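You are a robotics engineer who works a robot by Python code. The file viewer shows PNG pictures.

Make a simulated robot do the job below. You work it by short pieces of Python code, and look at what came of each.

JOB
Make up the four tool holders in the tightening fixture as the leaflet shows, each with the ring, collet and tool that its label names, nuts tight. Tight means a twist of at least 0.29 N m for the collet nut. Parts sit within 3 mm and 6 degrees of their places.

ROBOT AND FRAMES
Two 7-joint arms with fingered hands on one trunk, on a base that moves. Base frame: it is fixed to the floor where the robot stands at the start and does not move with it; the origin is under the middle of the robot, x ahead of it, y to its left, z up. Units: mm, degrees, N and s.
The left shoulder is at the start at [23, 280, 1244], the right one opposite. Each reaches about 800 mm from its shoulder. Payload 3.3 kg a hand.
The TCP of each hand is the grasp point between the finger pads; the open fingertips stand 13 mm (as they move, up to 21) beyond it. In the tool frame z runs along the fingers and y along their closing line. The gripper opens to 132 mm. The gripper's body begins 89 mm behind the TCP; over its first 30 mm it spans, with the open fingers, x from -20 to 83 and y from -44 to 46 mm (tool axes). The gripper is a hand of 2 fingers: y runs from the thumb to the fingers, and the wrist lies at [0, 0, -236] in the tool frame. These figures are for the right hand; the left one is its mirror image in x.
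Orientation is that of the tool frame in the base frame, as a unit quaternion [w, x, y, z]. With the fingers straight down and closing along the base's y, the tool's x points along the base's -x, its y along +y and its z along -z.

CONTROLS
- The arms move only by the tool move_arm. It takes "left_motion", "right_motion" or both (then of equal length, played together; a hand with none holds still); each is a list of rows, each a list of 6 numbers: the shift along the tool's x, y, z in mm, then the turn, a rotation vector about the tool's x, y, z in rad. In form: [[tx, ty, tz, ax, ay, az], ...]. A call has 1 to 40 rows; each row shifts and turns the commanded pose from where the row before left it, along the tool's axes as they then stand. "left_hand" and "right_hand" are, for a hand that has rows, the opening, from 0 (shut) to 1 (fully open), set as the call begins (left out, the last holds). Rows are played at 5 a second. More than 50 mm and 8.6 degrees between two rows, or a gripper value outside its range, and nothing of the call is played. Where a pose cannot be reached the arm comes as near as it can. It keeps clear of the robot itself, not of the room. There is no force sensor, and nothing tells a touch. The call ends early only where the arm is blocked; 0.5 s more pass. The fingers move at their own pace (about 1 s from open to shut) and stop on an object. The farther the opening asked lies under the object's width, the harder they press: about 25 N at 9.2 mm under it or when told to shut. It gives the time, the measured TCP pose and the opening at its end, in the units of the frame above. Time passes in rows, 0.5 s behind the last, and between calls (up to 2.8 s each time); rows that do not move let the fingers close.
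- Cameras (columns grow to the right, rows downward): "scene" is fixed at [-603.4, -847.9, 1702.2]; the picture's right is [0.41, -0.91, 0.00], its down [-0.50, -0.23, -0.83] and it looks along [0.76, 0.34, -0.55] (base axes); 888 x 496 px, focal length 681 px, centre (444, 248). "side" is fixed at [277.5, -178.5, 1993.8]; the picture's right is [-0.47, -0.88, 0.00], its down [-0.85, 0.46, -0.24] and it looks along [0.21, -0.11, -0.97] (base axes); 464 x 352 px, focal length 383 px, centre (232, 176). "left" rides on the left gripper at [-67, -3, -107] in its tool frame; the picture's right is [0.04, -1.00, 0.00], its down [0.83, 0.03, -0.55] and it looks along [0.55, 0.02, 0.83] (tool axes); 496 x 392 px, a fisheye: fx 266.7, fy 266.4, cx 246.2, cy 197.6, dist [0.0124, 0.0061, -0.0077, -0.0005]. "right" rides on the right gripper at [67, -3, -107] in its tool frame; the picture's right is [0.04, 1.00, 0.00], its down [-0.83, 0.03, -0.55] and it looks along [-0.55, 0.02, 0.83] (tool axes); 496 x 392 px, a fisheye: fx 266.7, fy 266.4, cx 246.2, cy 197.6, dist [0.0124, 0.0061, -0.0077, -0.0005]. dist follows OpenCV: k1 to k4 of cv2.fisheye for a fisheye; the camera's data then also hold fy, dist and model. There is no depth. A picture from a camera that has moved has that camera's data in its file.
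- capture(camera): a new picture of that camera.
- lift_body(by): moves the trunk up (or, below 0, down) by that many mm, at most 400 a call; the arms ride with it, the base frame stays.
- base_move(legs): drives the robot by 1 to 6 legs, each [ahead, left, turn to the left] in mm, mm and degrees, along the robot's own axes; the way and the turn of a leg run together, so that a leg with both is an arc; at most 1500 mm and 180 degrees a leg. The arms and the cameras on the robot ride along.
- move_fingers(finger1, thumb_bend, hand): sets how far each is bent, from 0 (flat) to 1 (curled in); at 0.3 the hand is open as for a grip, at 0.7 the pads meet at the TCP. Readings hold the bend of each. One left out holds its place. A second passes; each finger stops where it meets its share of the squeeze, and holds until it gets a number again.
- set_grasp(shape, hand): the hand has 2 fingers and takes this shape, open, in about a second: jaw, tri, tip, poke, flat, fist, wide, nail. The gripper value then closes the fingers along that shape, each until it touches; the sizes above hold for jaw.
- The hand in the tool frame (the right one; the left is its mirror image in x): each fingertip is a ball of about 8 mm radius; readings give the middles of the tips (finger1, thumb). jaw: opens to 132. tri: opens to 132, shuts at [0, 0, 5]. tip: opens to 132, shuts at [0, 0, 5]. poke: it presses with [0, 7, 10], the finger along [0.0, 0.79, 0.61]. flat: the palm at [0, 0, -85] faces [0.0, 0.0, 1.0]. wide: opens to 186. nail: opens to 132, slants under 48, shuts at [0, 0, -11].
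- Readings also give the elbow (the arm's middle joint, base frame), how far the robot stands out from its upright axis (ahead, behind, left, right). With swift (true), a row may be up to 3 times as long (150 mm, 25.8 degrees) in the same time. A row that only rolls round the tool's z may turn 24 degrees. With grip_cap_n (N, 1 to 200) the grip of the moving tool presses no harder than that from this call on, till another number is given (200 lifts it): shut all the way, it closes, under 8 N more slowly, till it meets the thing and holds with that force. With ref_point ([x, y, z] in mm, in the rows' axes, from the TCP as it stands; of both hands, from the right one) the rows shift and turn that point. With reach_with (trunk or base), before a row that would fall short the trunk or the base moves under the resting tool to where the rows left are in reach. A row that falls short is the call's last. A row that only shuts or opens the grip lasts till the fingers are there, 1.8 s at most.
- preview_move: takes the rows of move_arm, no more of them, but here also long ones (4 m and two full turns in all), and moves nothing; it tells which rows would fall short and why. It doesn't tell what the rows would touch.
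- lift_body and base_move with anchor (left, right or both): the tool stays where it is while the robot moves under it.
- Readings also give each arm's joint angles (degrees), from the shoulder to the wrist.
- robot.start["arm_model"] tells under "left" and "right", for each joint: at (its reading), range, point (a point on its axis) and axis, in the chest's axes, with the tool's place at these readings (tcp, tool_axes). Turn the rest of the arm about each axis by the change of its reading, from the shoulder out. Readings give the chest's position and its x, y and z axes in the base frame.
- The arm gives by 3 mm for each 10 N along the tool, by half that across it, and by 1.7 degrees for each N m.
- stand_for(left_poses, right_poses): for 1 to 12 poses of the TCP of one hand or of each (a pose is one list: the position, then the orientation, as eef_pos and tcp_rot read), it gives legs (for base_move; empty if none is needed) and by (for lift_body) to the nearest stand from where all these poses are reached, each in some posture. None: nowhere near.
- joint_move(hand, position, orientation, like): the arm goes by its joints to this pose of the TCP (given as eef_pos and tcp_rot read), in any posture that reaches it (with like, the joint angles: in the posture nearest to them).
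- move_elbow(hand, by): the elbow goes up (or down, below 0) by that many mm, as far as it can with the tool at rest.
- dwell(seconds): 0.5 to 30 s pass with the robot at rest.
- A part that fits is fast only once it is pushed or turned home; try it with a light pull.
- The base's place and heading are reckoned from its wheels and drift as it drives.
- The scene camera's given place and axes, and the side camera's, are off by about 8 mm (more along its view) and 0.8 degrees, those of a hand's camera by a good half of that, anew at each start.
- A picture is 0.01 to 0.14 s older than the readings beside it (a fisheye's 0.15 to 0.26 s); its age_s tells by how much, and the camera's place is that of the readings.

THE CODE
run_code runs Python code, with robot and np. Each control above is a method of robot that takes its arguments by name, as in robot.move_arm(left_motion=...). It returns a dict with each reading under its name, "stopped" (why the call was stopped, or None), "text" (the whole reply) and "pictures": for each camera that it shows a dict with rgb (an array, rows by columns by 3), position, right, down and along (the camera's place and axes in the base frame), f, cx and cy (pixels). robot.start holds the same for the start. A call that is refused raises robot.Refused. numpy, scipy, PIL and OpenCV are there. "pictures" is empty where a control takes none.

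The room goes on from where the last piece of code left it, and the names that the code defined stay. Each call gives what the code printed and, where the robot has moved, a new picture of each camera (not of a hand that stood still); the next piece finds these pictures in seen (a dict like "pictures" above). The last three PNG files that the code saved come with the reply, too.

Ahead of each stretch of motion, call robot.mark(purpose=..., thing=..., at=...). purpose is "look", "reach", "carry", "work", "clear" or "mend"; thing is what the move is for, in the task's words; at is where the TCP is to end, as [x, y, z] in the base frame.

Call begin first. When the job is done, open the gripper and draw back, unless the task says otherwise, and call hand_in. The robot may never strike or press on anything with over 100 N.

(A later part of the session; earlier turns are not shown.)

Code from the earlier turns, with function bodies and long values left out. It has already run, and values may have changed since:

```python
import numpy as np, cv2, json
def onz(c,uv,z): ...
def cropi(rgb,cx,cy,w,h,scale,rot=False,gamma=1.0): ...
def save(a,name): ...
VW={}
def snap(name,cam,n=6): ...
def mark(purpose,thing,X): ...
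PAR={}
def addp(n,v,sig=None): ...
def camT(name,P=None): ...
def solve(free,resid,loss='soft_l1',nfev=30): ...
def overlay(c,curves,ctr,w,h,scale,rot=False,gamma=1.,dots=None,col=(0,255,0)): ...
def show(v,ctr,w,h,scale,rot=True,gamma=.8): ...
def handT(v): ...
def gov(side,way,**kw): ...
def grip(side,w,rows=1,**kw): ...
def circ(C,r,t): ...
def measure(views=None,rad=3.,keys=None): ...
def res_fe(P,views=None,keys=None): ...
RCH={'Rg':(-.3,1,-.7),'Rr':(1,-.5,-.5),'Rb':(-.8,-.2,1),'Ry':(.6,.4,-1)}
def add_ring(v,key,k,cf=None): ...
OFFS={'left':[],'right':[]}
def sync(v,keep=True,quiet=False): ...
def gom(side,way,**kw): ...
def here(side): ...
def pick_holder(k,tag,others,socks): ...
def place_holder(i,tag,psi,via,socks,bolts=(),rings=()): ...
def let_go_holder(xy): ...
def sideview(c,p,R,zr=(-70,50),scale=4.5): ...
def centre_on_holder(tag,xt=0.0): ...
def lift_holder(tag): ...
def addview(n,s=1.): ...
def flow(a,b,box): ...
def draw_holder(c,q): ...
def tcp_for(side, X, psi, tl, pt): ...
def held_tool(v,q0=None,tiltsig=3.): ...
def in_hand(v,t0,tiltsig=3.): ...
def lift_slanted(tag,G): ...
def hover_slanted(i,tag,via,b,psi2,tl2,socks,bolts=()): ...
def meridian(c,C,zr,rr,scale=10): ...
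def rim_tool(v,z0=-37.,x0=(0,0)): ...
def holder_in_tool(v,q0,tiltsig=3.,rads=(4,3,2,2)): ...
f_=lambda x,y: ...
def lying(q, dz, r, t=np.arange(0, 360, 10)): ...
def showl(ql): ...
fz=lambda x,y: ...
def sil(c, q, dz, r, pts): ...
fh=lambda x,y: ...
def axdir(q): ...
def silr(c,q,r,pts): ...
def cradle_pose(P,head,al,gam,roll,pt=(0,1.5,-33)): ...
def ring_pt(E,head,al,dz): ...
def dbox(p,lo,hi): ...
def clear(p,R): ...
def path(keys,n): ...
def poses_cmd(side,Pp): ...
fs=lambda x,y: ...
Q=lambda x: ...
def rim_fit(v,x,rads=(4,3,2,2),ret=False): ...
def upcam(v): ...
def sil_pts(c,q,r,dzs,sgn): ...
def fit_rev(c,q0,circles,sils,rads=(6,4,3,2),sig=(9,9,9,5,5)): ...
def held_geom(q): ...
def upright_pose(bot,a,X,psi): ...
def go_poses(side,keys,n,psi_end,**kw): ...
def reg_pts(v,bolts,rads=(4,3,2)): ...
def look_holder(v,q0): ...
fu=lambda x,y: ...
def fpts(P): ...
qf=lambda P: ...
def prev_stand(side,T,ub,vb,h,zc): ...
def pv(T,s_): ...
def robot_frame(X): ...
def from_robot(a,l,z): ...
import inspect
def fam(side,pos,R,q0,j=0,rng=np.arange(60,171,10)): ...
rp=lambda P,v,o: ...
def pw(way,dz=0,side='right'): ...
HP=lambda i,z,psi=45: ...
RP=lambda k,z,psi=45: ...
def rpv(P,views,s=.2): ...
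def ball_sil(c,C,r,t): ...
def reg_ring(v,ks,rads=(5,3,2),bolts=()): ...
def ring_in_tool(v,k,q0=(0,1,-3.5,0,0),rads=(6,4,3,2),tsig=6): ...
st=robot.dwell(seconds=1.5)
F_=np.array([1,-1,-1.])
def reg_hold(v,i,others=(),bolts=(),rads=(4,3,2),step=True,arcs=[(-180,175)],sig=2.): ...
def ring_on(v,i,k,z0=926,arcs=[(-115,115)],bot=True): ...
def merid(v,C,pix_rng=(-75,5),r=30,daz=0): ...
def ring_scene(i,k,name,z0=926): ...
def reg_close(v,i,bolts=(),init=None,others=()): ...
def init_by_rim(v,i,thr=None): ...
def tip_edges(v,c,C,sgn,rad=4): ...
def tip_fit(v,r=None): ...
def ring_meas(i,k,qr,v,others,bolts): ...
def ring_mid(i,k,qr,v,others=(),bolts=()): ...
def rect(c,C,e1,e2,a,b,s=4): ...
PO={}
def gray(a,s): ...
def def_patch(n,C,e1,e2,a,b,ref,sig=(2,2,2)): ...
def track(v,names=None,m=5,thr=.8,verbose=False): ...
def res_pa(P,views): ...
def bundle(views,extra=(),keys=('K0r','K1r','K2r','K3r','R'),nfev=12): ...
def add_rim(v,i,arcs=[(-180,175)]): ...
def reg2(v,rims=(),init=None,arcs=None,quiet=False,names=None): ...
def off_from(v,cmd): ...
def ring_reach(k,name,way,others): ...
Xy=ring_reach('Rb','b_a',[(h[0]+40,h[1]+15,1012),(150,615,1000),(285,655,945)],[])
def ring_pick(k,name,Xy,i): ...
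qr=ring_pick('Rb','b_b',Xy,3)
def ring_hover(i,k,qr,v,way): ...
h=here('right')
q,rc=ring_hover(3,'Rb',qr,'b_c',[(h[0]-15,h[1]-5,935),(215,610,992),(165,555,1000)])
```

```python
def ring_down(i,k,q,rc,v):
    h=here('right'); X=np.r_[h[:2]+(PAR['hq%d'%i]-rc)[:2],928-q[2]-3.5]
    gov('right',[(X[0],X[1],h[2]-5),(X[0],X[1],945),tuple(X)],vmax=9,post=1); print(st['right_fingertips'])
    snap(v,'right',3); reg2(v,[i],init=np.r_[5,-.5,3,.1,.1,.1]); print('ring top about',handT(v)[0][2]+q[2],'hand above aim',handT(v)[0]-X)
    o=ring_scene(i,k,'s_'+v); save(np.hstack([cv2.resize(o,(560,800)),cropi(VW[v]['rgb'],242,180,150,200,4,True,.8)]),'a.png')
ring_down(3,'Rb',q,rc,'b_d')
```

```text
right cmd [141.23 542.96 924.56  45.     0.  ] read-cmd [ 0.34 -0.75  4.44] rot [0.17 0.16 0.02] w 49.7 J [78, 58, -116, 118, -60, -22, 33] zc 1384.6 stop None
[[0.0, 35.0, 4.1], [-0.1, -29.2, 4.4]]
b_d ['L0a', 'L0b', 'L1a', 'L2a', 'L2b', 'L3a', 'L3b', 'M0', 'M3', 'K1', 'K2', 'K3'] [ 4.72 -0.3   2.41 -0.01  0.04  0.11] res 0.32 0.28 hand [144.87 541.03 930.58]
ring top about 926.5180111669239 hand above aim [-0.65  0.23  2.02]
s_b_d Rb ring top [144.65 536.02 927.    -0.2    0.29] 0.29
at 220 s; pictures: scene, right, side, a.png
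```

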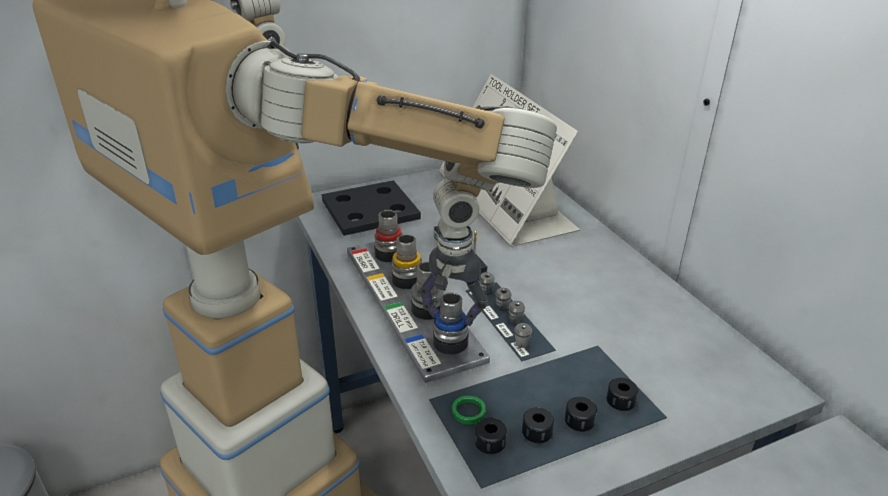

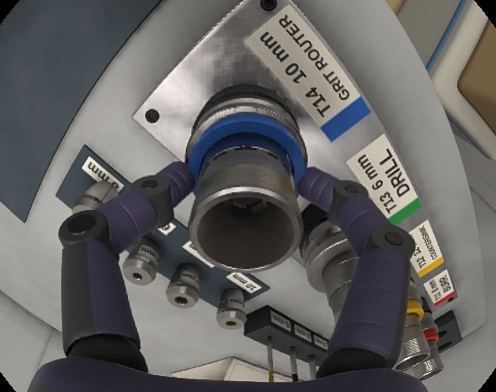

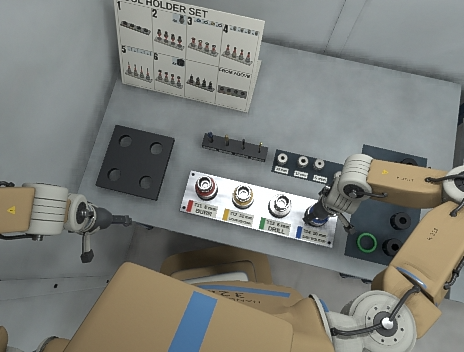

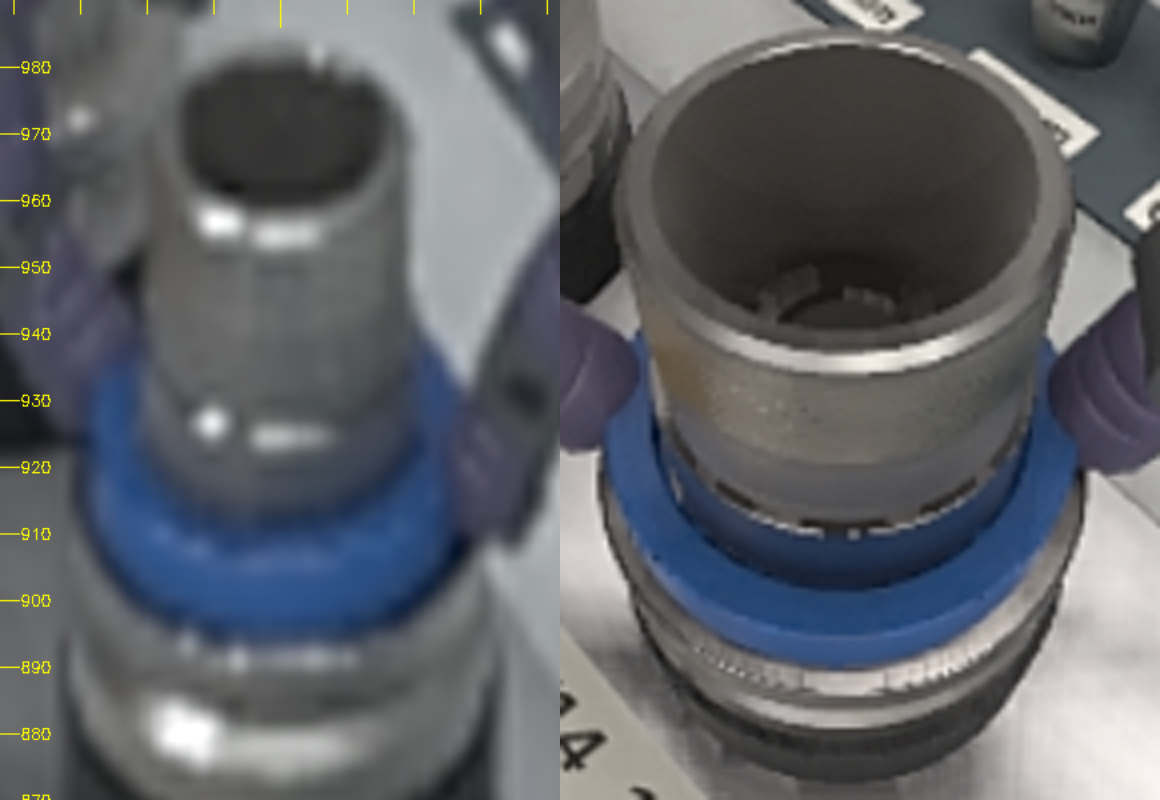

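```python
h=here('right')
src=inspect.getsource(ring_reach).replace('post=1','post=3'); exec(src)
Xy=ring_reach('Rg','g_a',[(h[0]+20,h[1]+18,1003),(235,590,985),(292,545,935)],[])
save(show('g_a',(248,170),400,300,2.5),'a.png')
```

```text
right cmd [300.77 497.49 879.65  45.     0.  ] read-cmd [ 2.73 -2.1   0.75] rot [-0.08  0.08  0.02] w 67.8 J [65, 84, -123, 112, -34, -21, -5] zc 1384.3 stop None
[ 5.36 -1.71  3.33 -0.04 -0.08  0.06] ['L1b', 'M1', 'M2', 'M3'] 0.09543242261268174
sync g_a hand [306.23 493.71 883.58] OFF [ 5.47 -3.78  3.93] rot [-0.14 -0.06  0.15]
at 225 s; pictures: scene, right, side, a.png
```

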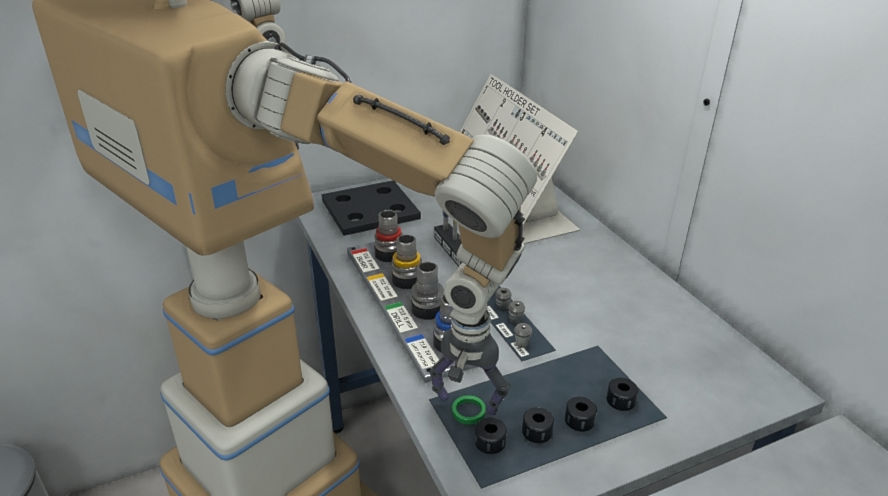

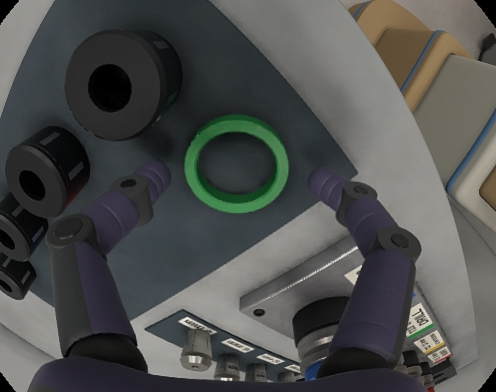

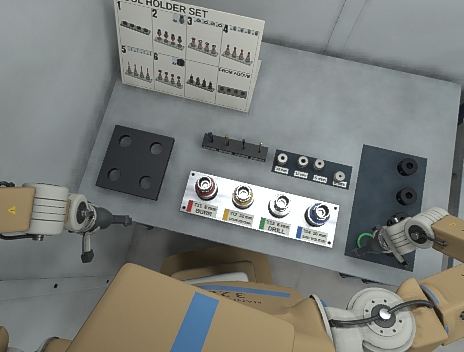

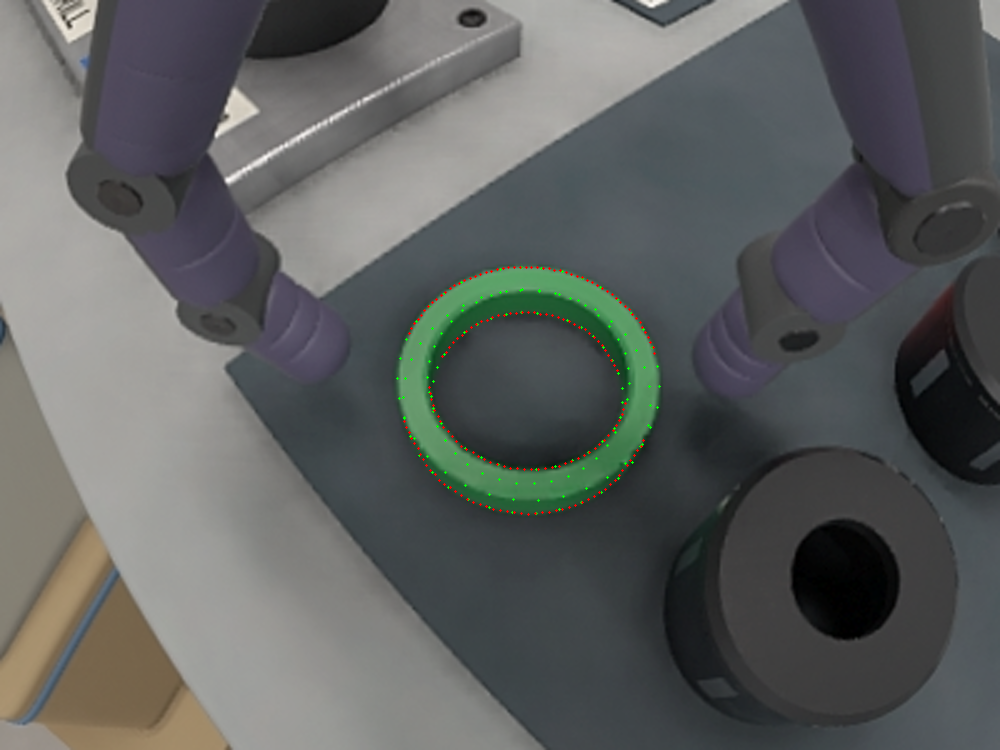

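```python
qr=ring_pick('Rg','g_b',Xy+np.r_[.5,-.5,0],2)
```

```text
right cmd [300.79 499.27 864.07  45.     0.  ] read-cmd [ 1.67 -0.64  2.93] rot [-0.08  0.08  0.02] w 58.3 J [63, 82, -124, 109, -31, -20, -5] zc 1383.5 stop None
[[-0.4, 37.9, 4.4], [0.5, -37.3, 4.8]]
right cmd [300.79 499.27 886.07  45.     0.  ] read-cmd [ 1.34 -1.61  1.53] rot [0.   0.   0.02] w 48.4 J [65, 85, -121, 113, -36, -21, -5] zc 1384.9 stop None
[[0.2, 33.5, 4.4], [-0.2, -30.1, 4.3]]
g_b ring in hand (x, -y, up) [ 0.41 -1.96 -3.93  1.   -0.71] 0.25
at 228 s; pictures: scene, right, side, a.png
```

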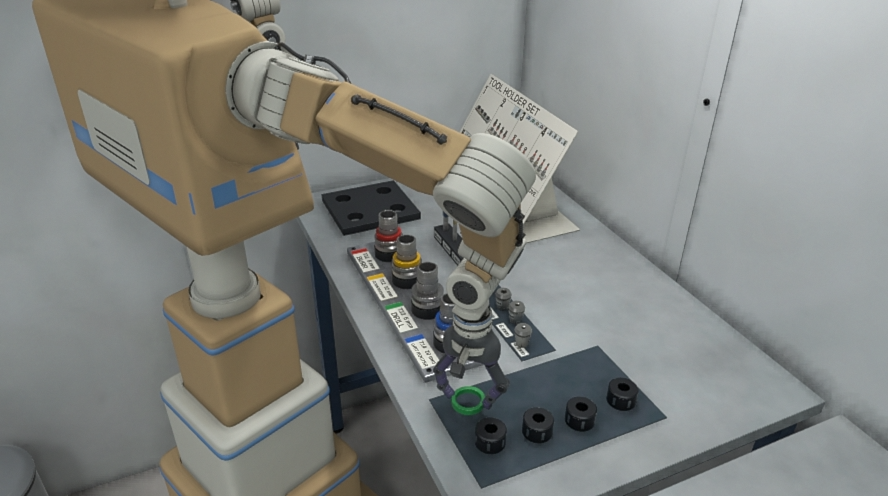

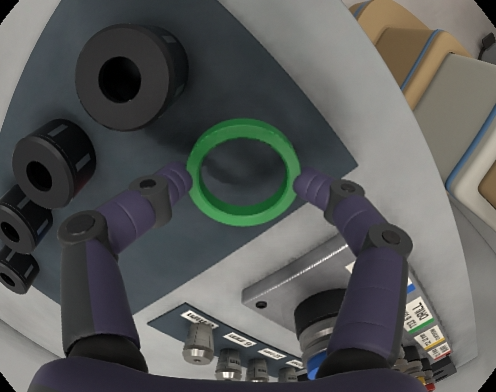

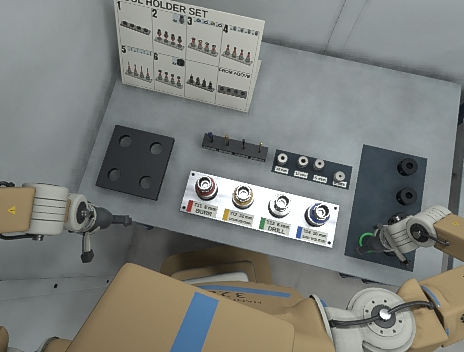

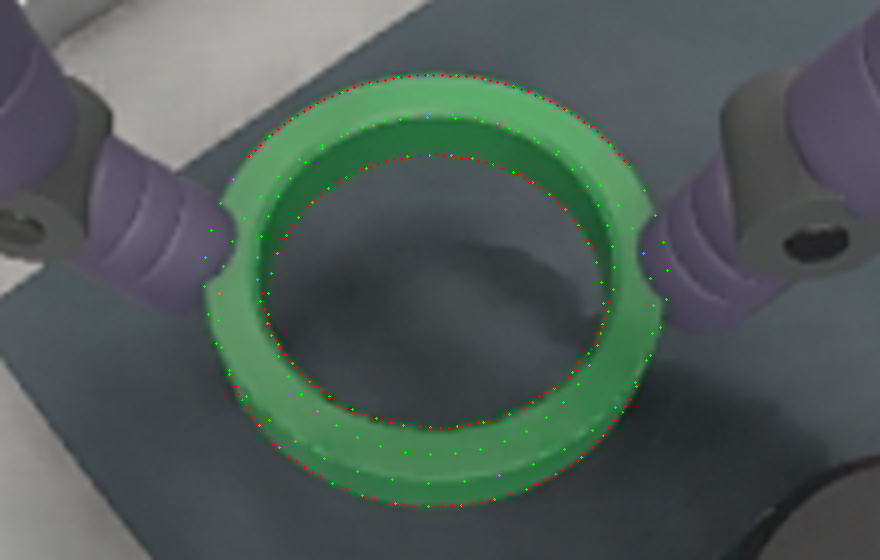

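```python
h=here('right')
q,rc=ring_hover(2,'Rg',qr,'g_c',[(h[0]-3,h[1]+22,915),(270,585,960),(160,605,1002),(62,556,1001)])
```

```text
right cmd [ 31.52 539.64 988.44  45.     0.  ] read-cmd [ 0.71 -0.69  1.56] rot [0.   0.   0.02] w 0.0 J [88, 37, -111, 120, -72, -13, 60] zc 1383.7 stop None
g_c ring in hand (x, -y, up) [ 0.41 -1.96 -3.93  1.   -0.71] 0.0
g_c ['L0a', 'L0b', 'L1a', 'L1b', 'L2b', 'M1', 'M2', 'M3', 'K0', 'K1', 'K2', 'K3'] [ 4.94 -2.14  3.11  0.22  0.07  0.12] res 0.44 0.17 hand [ 35.21 537.53 992.63]
sync g_c hand [ 35.21 537.53 992.63] OFF [ 3.69 -2.11  4.2 ] rot [0.1  0.05 0.16]
ring - holder [-0.62 -0.47 18.36]
at 231 s; pictures: scene, right, side, a.png
```

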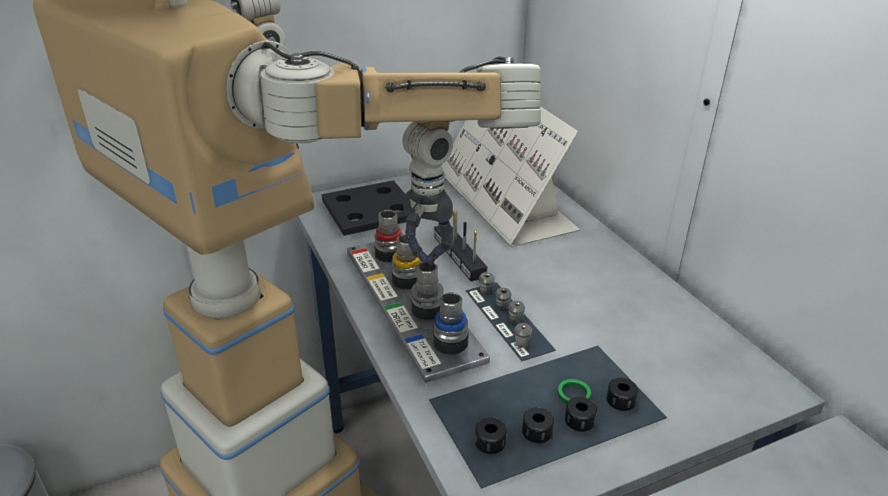

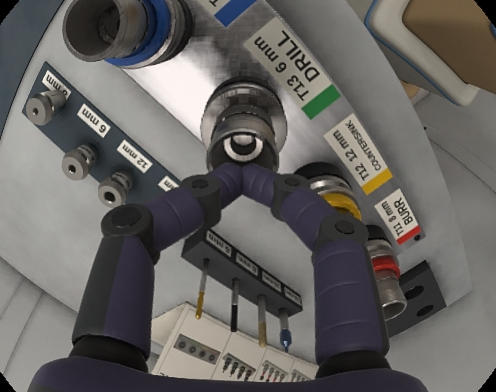

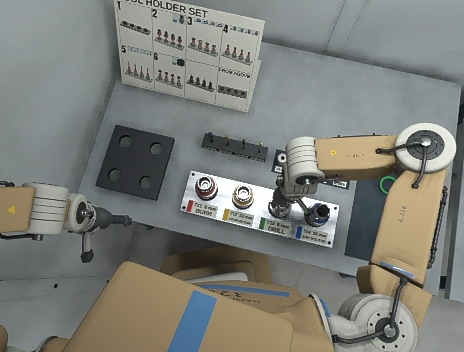

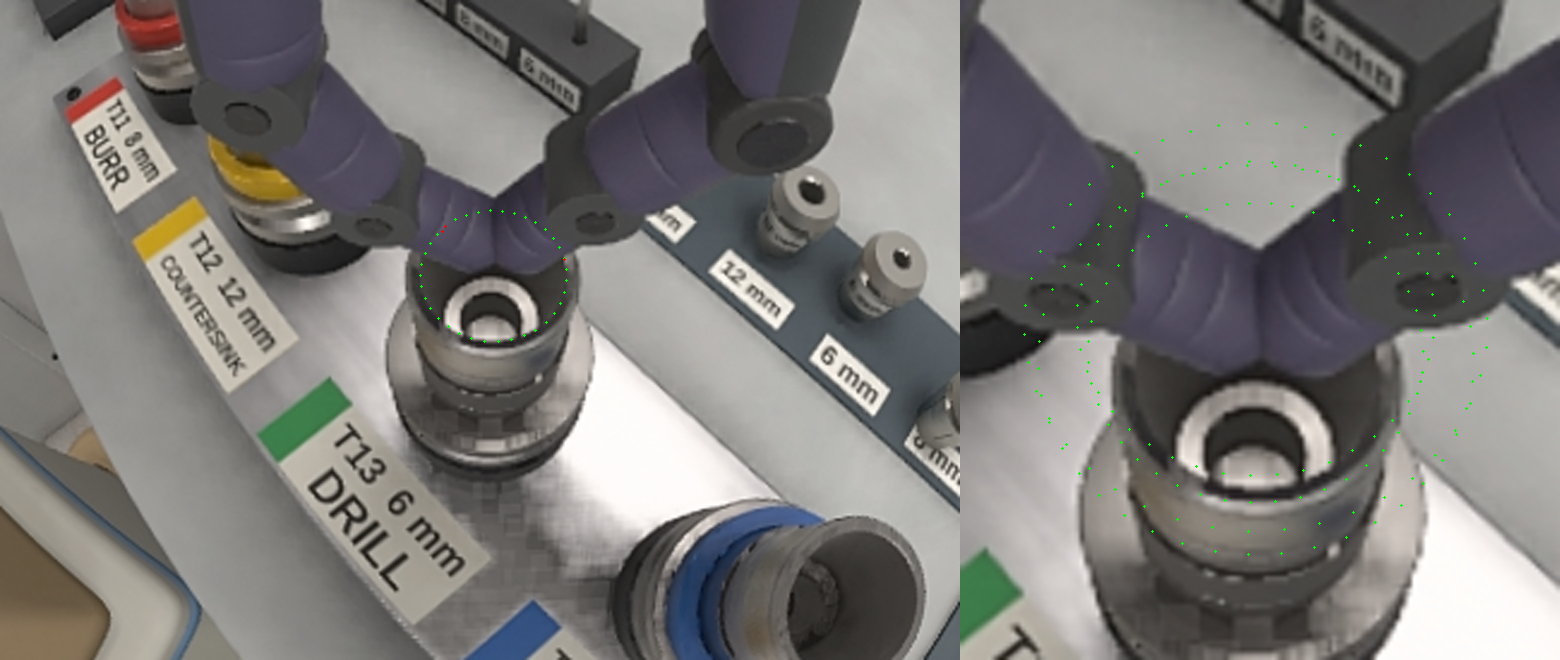

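```python
for n_,cam,k in (('s_g','scene','sc'),('d_g','side','sd')):
    snap(n_,cam,8); VW[n_]['cam']=k; VW[n_]['stand']=0
c=camT('s_g'); X0=onz(c,[[574,389]],865.3)[0]; print(X0)
g=PAR['Rgeo']; kw=dict(ch=RCH['Rg'],mask=False)
q,e,cu,dots=fit_rev(c,np.r_[X0,0,0],[(0,g[1],[(100,260)],-1,6,.35,kw),(0,g[2],[(-75,-30),(30,75)],1,6,.35,kw),(g[3]-g[0],g[2],[(110,250)],1,6,.5,kw)],[],(4,3,2),sig=(9,9,.1,3,3)); print(q,e)
a=overlay(c,cu+[circ(np.r_[PAR[k][:2],886],25,np.arange(0,360,15)) for k in ('N1','N2','N3','N4')],(560,405),190,110,7,False,.7,dots); save(a,'a.png')
print([np.linalg.norm(q[:2]-PAR[k][:2]) for k in ('N1','N2','N3','N4')])
c0=camT('sn0'); save(np.vstack([cropi(c0['rgb'],560,405,190,100,5,gamma=.6),cropi(c['rgb'],560,405,190,100,5,gamma=.6)]),'b.png')
qg=q.copy()
```

```text
[342.48 682.05 865.3 ]
[344.15 681.04 865.3   -0.5    0.08] 0.3
[np.float64(80.64569386070929), np.float64(57.8115296610175), np.float64(111.0402655729728), np.float64(185.04884496565757)]
at 231 s; pictures: a.png, b.png
```

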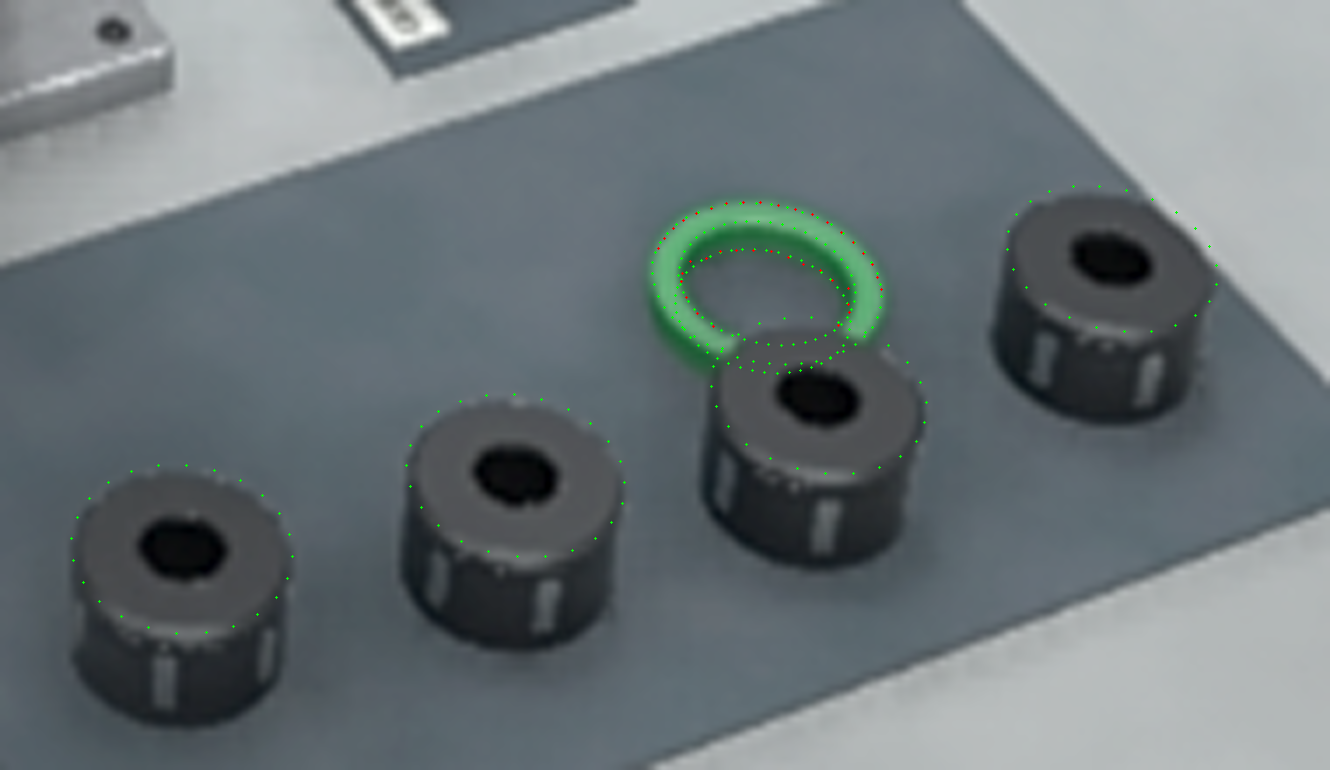

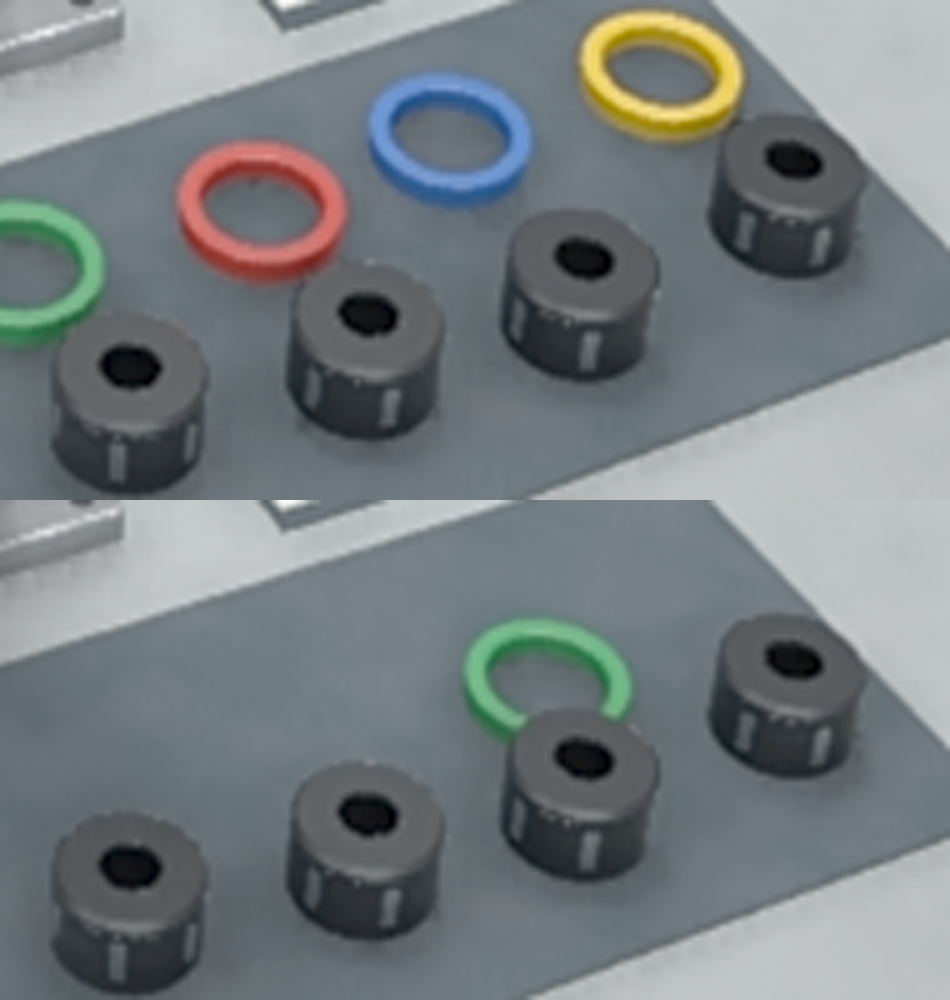

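```python
addp('xRg2',qg[:2],3.); RCH['Rg2']=RCH['Rg']
Xy=tcp_for('right',np.r_[PAR['xRg2'],868.6],95,0,(0,-.5,0)); h=here('right')
mark('mend','green ring',Xy)
gom('right',[(h[0]+35,h[1]+25,1008,50,0),(200,640,990,75,0),(320,677,940,95,0),(Xy[0],Xy[1],905),(Xy[0],Xy[1],886)],hand=68/132,post=3)
v='g_d'; snap(v,'right',4); addp('v_'+v,np.r_[5,.5,3,0,0,0],np.r_[3,3,3,.4,.4,.4])
add_ring(v,'Rg2','Rg2')
for rad in (6,3,2):
    measure([v],rad); rad<5 and track(v,thr=.88); solve(['v_'+v,'xRg2'],lambda P:np.r_[res_fe(P,[v])/2,res_pa(P,[v])])
print(PAR['v_'+v],PAR['xRg2'],[k[1] for k in PO if k[0]==v],np.median(np.abs(res_fe(PAR,[v])))*.35); sync(v,keep=False)
save(show(v,(248,170),400,300,2.5),'a.png')
```

```text
right cmd [337.76 681.54 882.11  95.     0.  ] read-cmd [ 3.18 -1.45 -0.11] rot [ 0.04  0.11 -0.14] w 67.7 J [75, 63, -126, 64, -42, 13, -63] zc 1383.3 stop None
[ 6.39  0.13  3.38 -0.11 -0.15  0.03] [344.28 681.49] ['M0', 'M3'] 0.1196782163091139
sync g_d hand [344.37 680.33 885.25] OFF [ 6.61 -1.21  3.14] rot [-0.04 -0.03 -0.1 ]
at 234 s; pictures: scene, right, side, a.png
```

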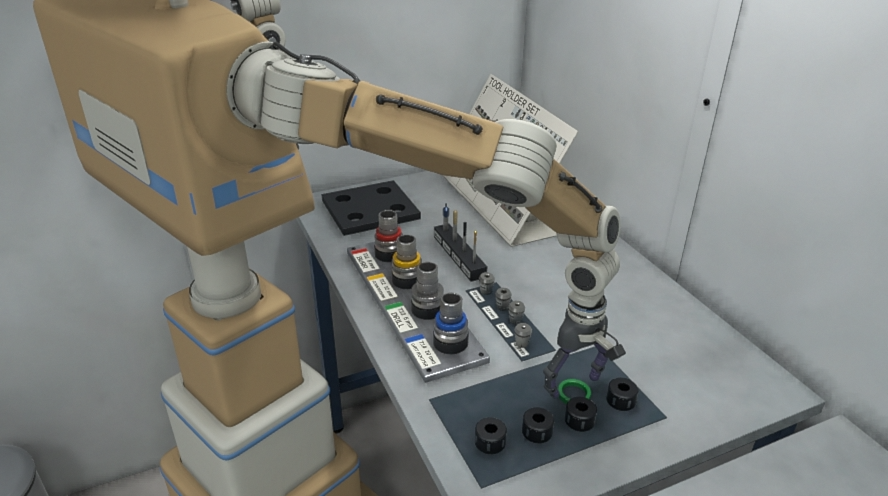

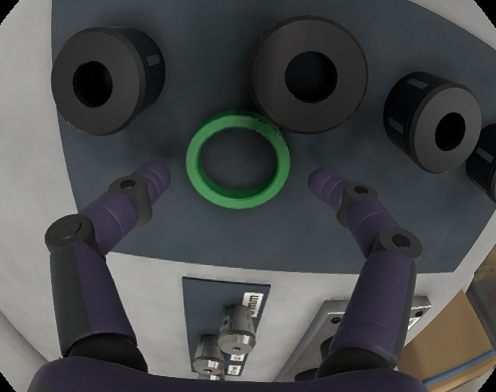

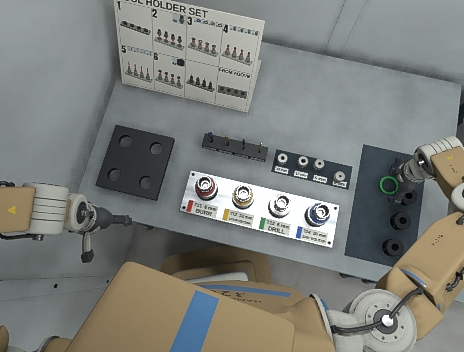

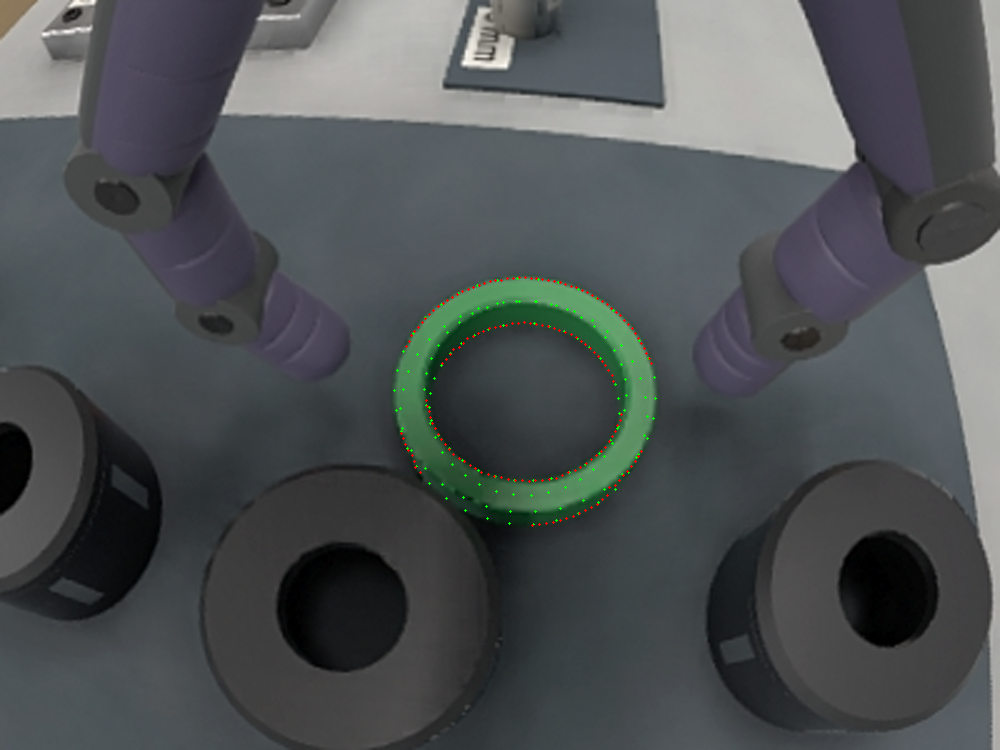

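```python
Xy=tcp_for('right',np.r_[PAR['xRg2'],868.4],95,0,(0,-.5,0))+np.r_[.7,-.4,0]
gov('right',[(Xy[0],Xy[1],876),tuple(Xy)],vmax=8,hand=62/132,quiet=True)
grip('right',0,2,grip_cap_n=10); print(st['right_fingertips'])
snap('g_e','right',3); q,c,cu,dots=ring_in_tool('g_e','Rg',(0,.5,-3.5,0,0)); save(overlay(c,cu,(242,175),220,140,4,True,.8,dots),'a.png')
```

```text
right cmd [338.41 681.81 865.26  95.     0.  ] read-cmd [ 1.57 -1.1   1.04] rot [-0.21  0.08 -0.24] w 51.4 J [71, 60, -125, 60, -39, 15, -63] zc 1383.3 stop None
[[-0.6, 35.5, 6.7], [0.2, -31.7, 4.5]]
g_e ring in hand (x, -y, up) [-0.87 -1.86 -4.33  0.61 -0.13] 0.38
at 237 s; pictures: scene, right, side, a.png
```

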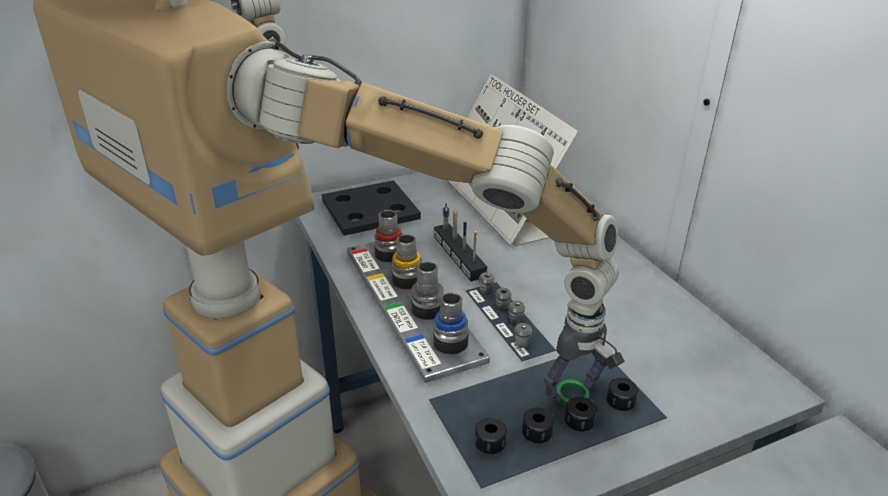

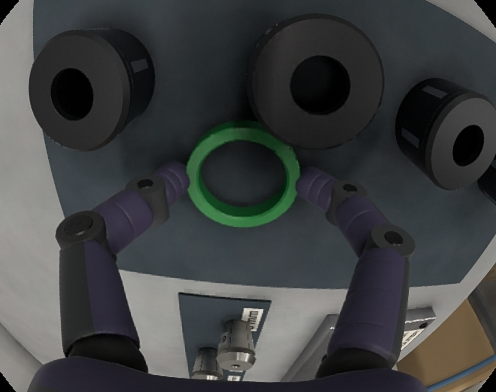

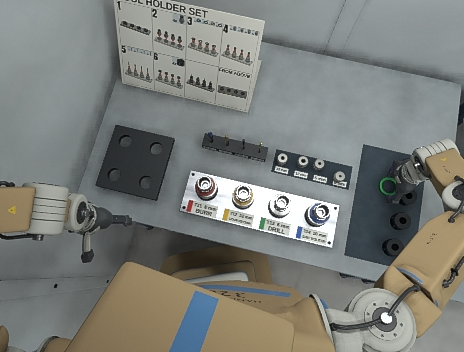

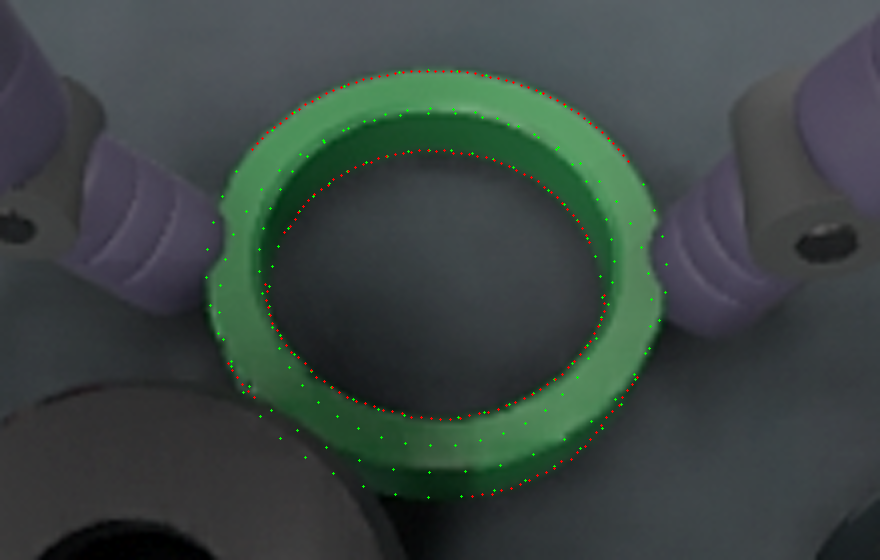

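```python
mark('carry','green ring',HP(2,930))
h=here('right'); gov('right',[(h[0]-1,h[1]+.5,h[2]+10),(h[0]-14,h[1],h[2]+30)],vmax=10,post=1); print(st['right_fingertips'])
snap('g_f','right',3); qr,c,cu,dots=ring_in_tool('g_f','Rg',q); save(overlay(c,cu,(242,175),220,140,4,True,.8,dots),'a.png')
```

```text
right cmd [324.41 681.81 895.26  95.     0.  ] read-cmd [ 2.44 -1.77  1.74] rot [ 0.04  0.11 -0.14] w 50.0 J [78, 64, -124, 68, -45, 10, -62] zc 1383.3 stop None
[[-0.5, 33.8, 4.9], [0.4, -31.9, 4.8]]
g_f ring in hand (x, -y, up) [-0.52 -1.67 -4.27  0.73 -0.71] 0.31
at 238 s; pictures: scene, right, side, a.png
```

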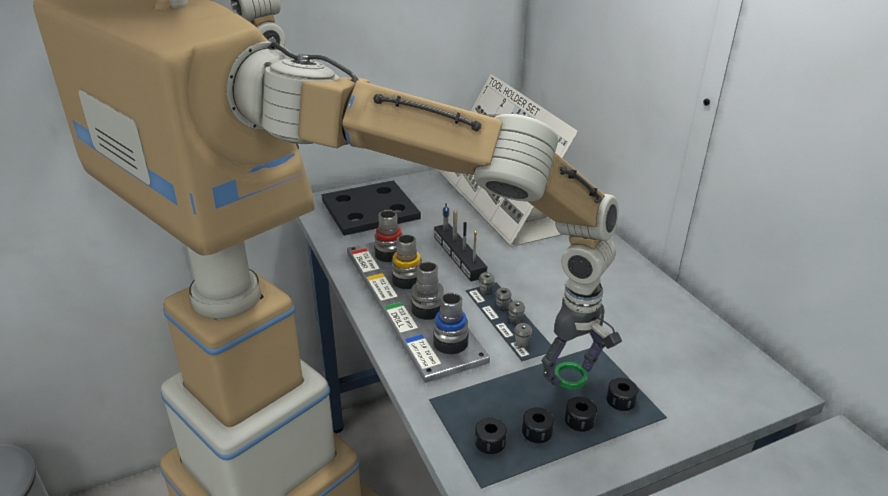

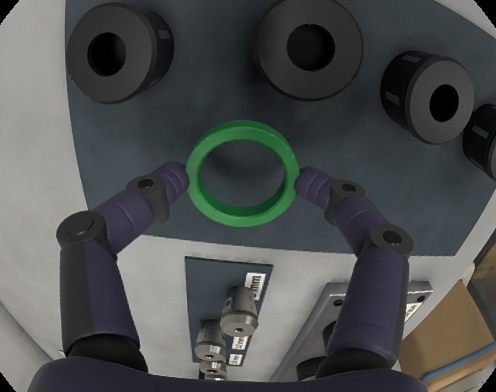

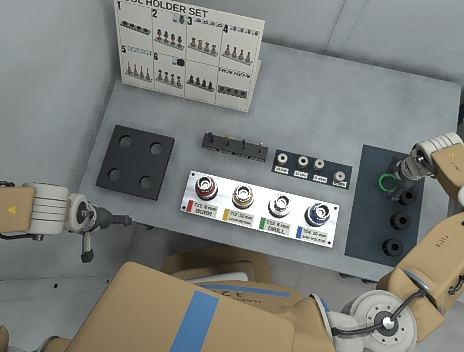

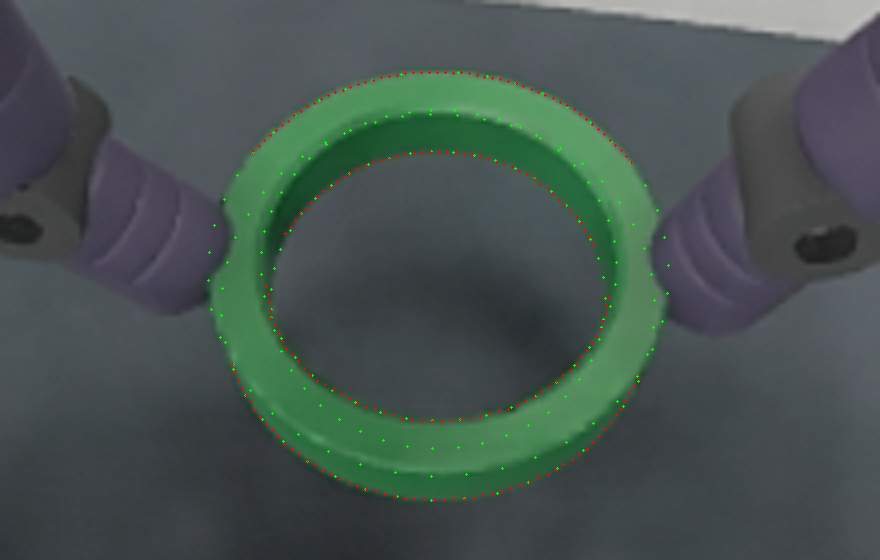

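```python
def ring_hover(i,k,qr,v,way,psi=45,vmax=42,ramp=2.5):
    X=tcp_for('right',np.r_[PAR['hq%d'%i][:2],970.5+12+6],psi,0,qr[:3]*F_)
    gom('right',way+[tuple(X)],vmax=vmax,ramp=ramp,post=3)
    snap(v,'right',4); q,c,cu,dots=ring_in_tool(v,k,qr); reg2(v,[i],init=np.r_[5,-.5,3,.1,.1,.1],arcs=[(105,255)]); sync(v)
    p,R=handT(v); q=(q+qr)/2 if np.abs(q-qr)[:3].max()<1.2 else q; rc=p+R@(q[:3]*F_); print('ring - holder',rc-PAR['hq%d'%i])
    save(np.hstack([show(v,(248,140),400,275,2.4),overlay(c,cu,(242,175),150,165,4,True,.8,dots)]),'a.png'); return q,rc
q,rc=ring_hover(2,'Rg',qr,'g_g',[(290,665,935),(170,618,992),(65,558,1000)],95,28,4)
```

```text
right cmd [ 31.4  540.14 988.57  95.     0.  ] read-cmd [ 1.07 -1.91  1.53] rot [-0.06  0.15 -0.14] w 49.5 J [87, 37, -111, 120, -72, -13, 9] zc 1384.8 stop None
g_g ring in hand (x, -y, up) [-0.95 -1.38 -5.04  1.55 -0.54] 0.38
g_g ['L0a', 'L0b', 'L1a', 'L2a', 'L2b', 'M0', 'M1', 'K0', 'K1'] [ 5.1   1.44  4.08 -0.11  0.12  0.12] res 0.17 0.17 hand [ 36.42 538.41 993.29]
sync g_g hand [ 36.42 538.41 993.29] OFF [ 5.02 -1.72  4.72] rot [-0.06  0.1  -0.02]
ring - holder [ 1.07  0.49 18.3 ]
at 242 s; pictures: scene, right, side, a.png
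```

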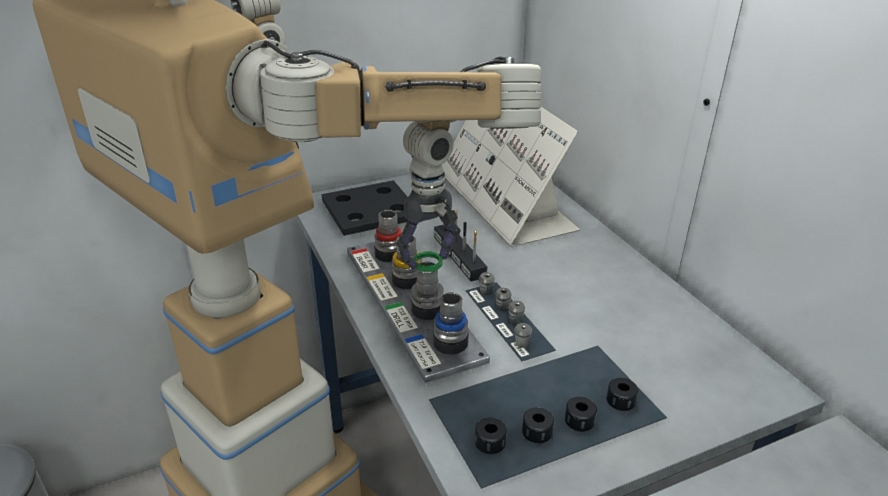

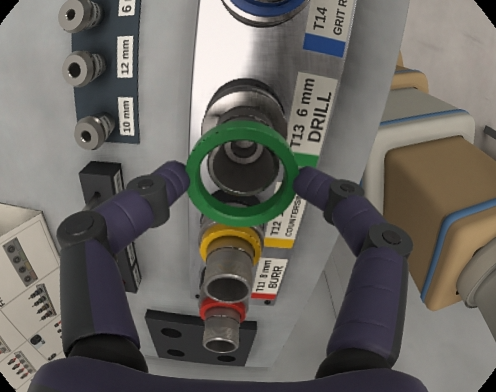

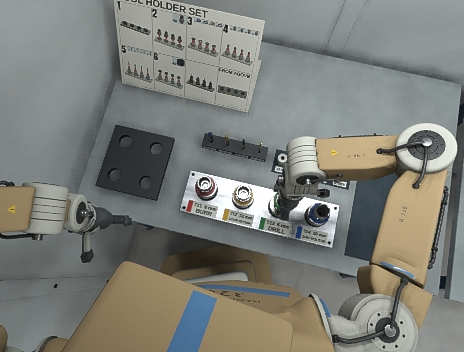

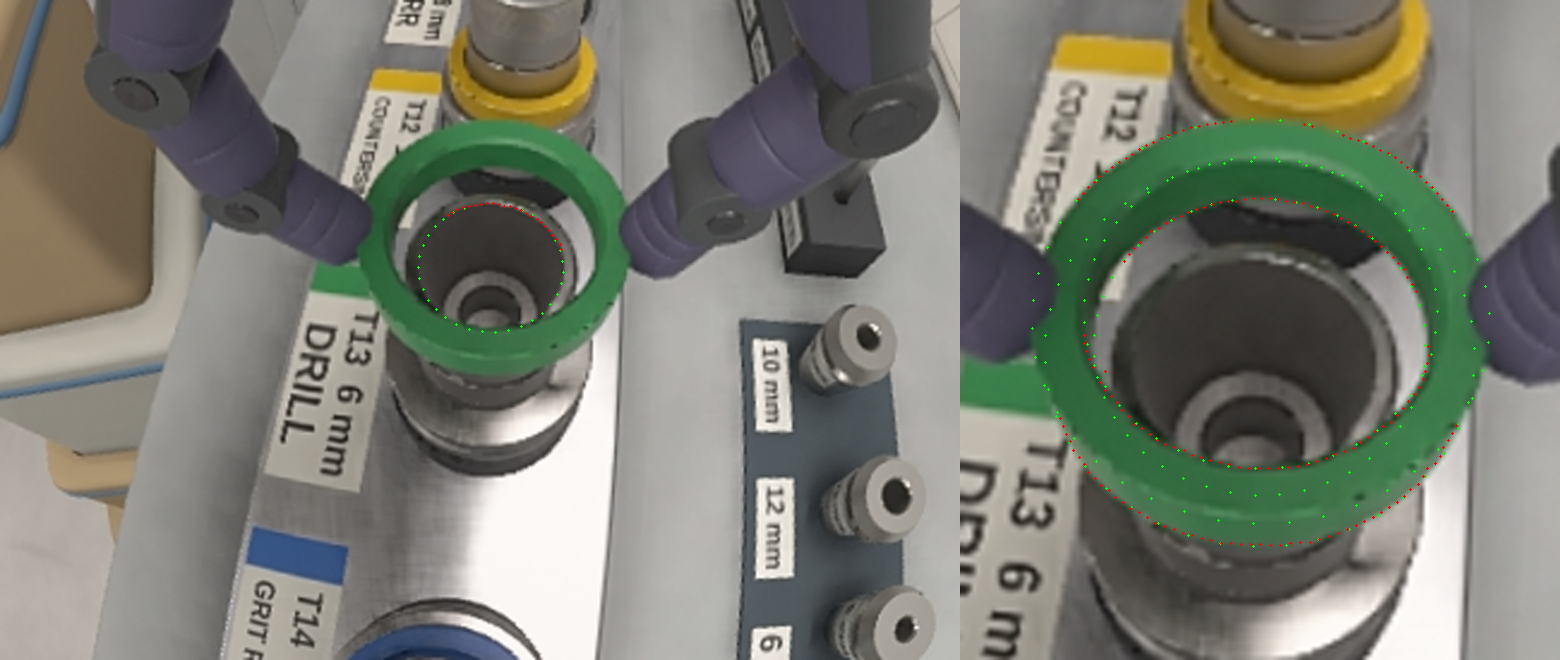

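```python
ring_down(2,'Rg',q,rc,'g_h')
```

```text
right cmd [ 30.33 539.64 924.43  95.     0.  ] read-cmd [ 0.73 -1.35  4.27] rot [ 0.    0.   -0.14] w 49.5 J [78, 35, -113, 110, -64, -20, 1] zc 1385.4 stop None
[[-0.5, 33.8, 4.9], [0.0, -31.6, 3.7]]
g_h ['L0a', 'L2b', 'M0', 'M1'] [ 5.87  0.89  3.   -0.1   0.07  0.07] res 0.66 0.25 hand [ 35.16 538.53 930.75]
ring top about 926.0940289468906 hand above aim [-0.18  0.61  1.59]
s_g_h Rg ring top [ 34.73 536.34 927.71   0.9   -0.02] 0.31
at 244 s; pictures: scene, right, side, a.png
```

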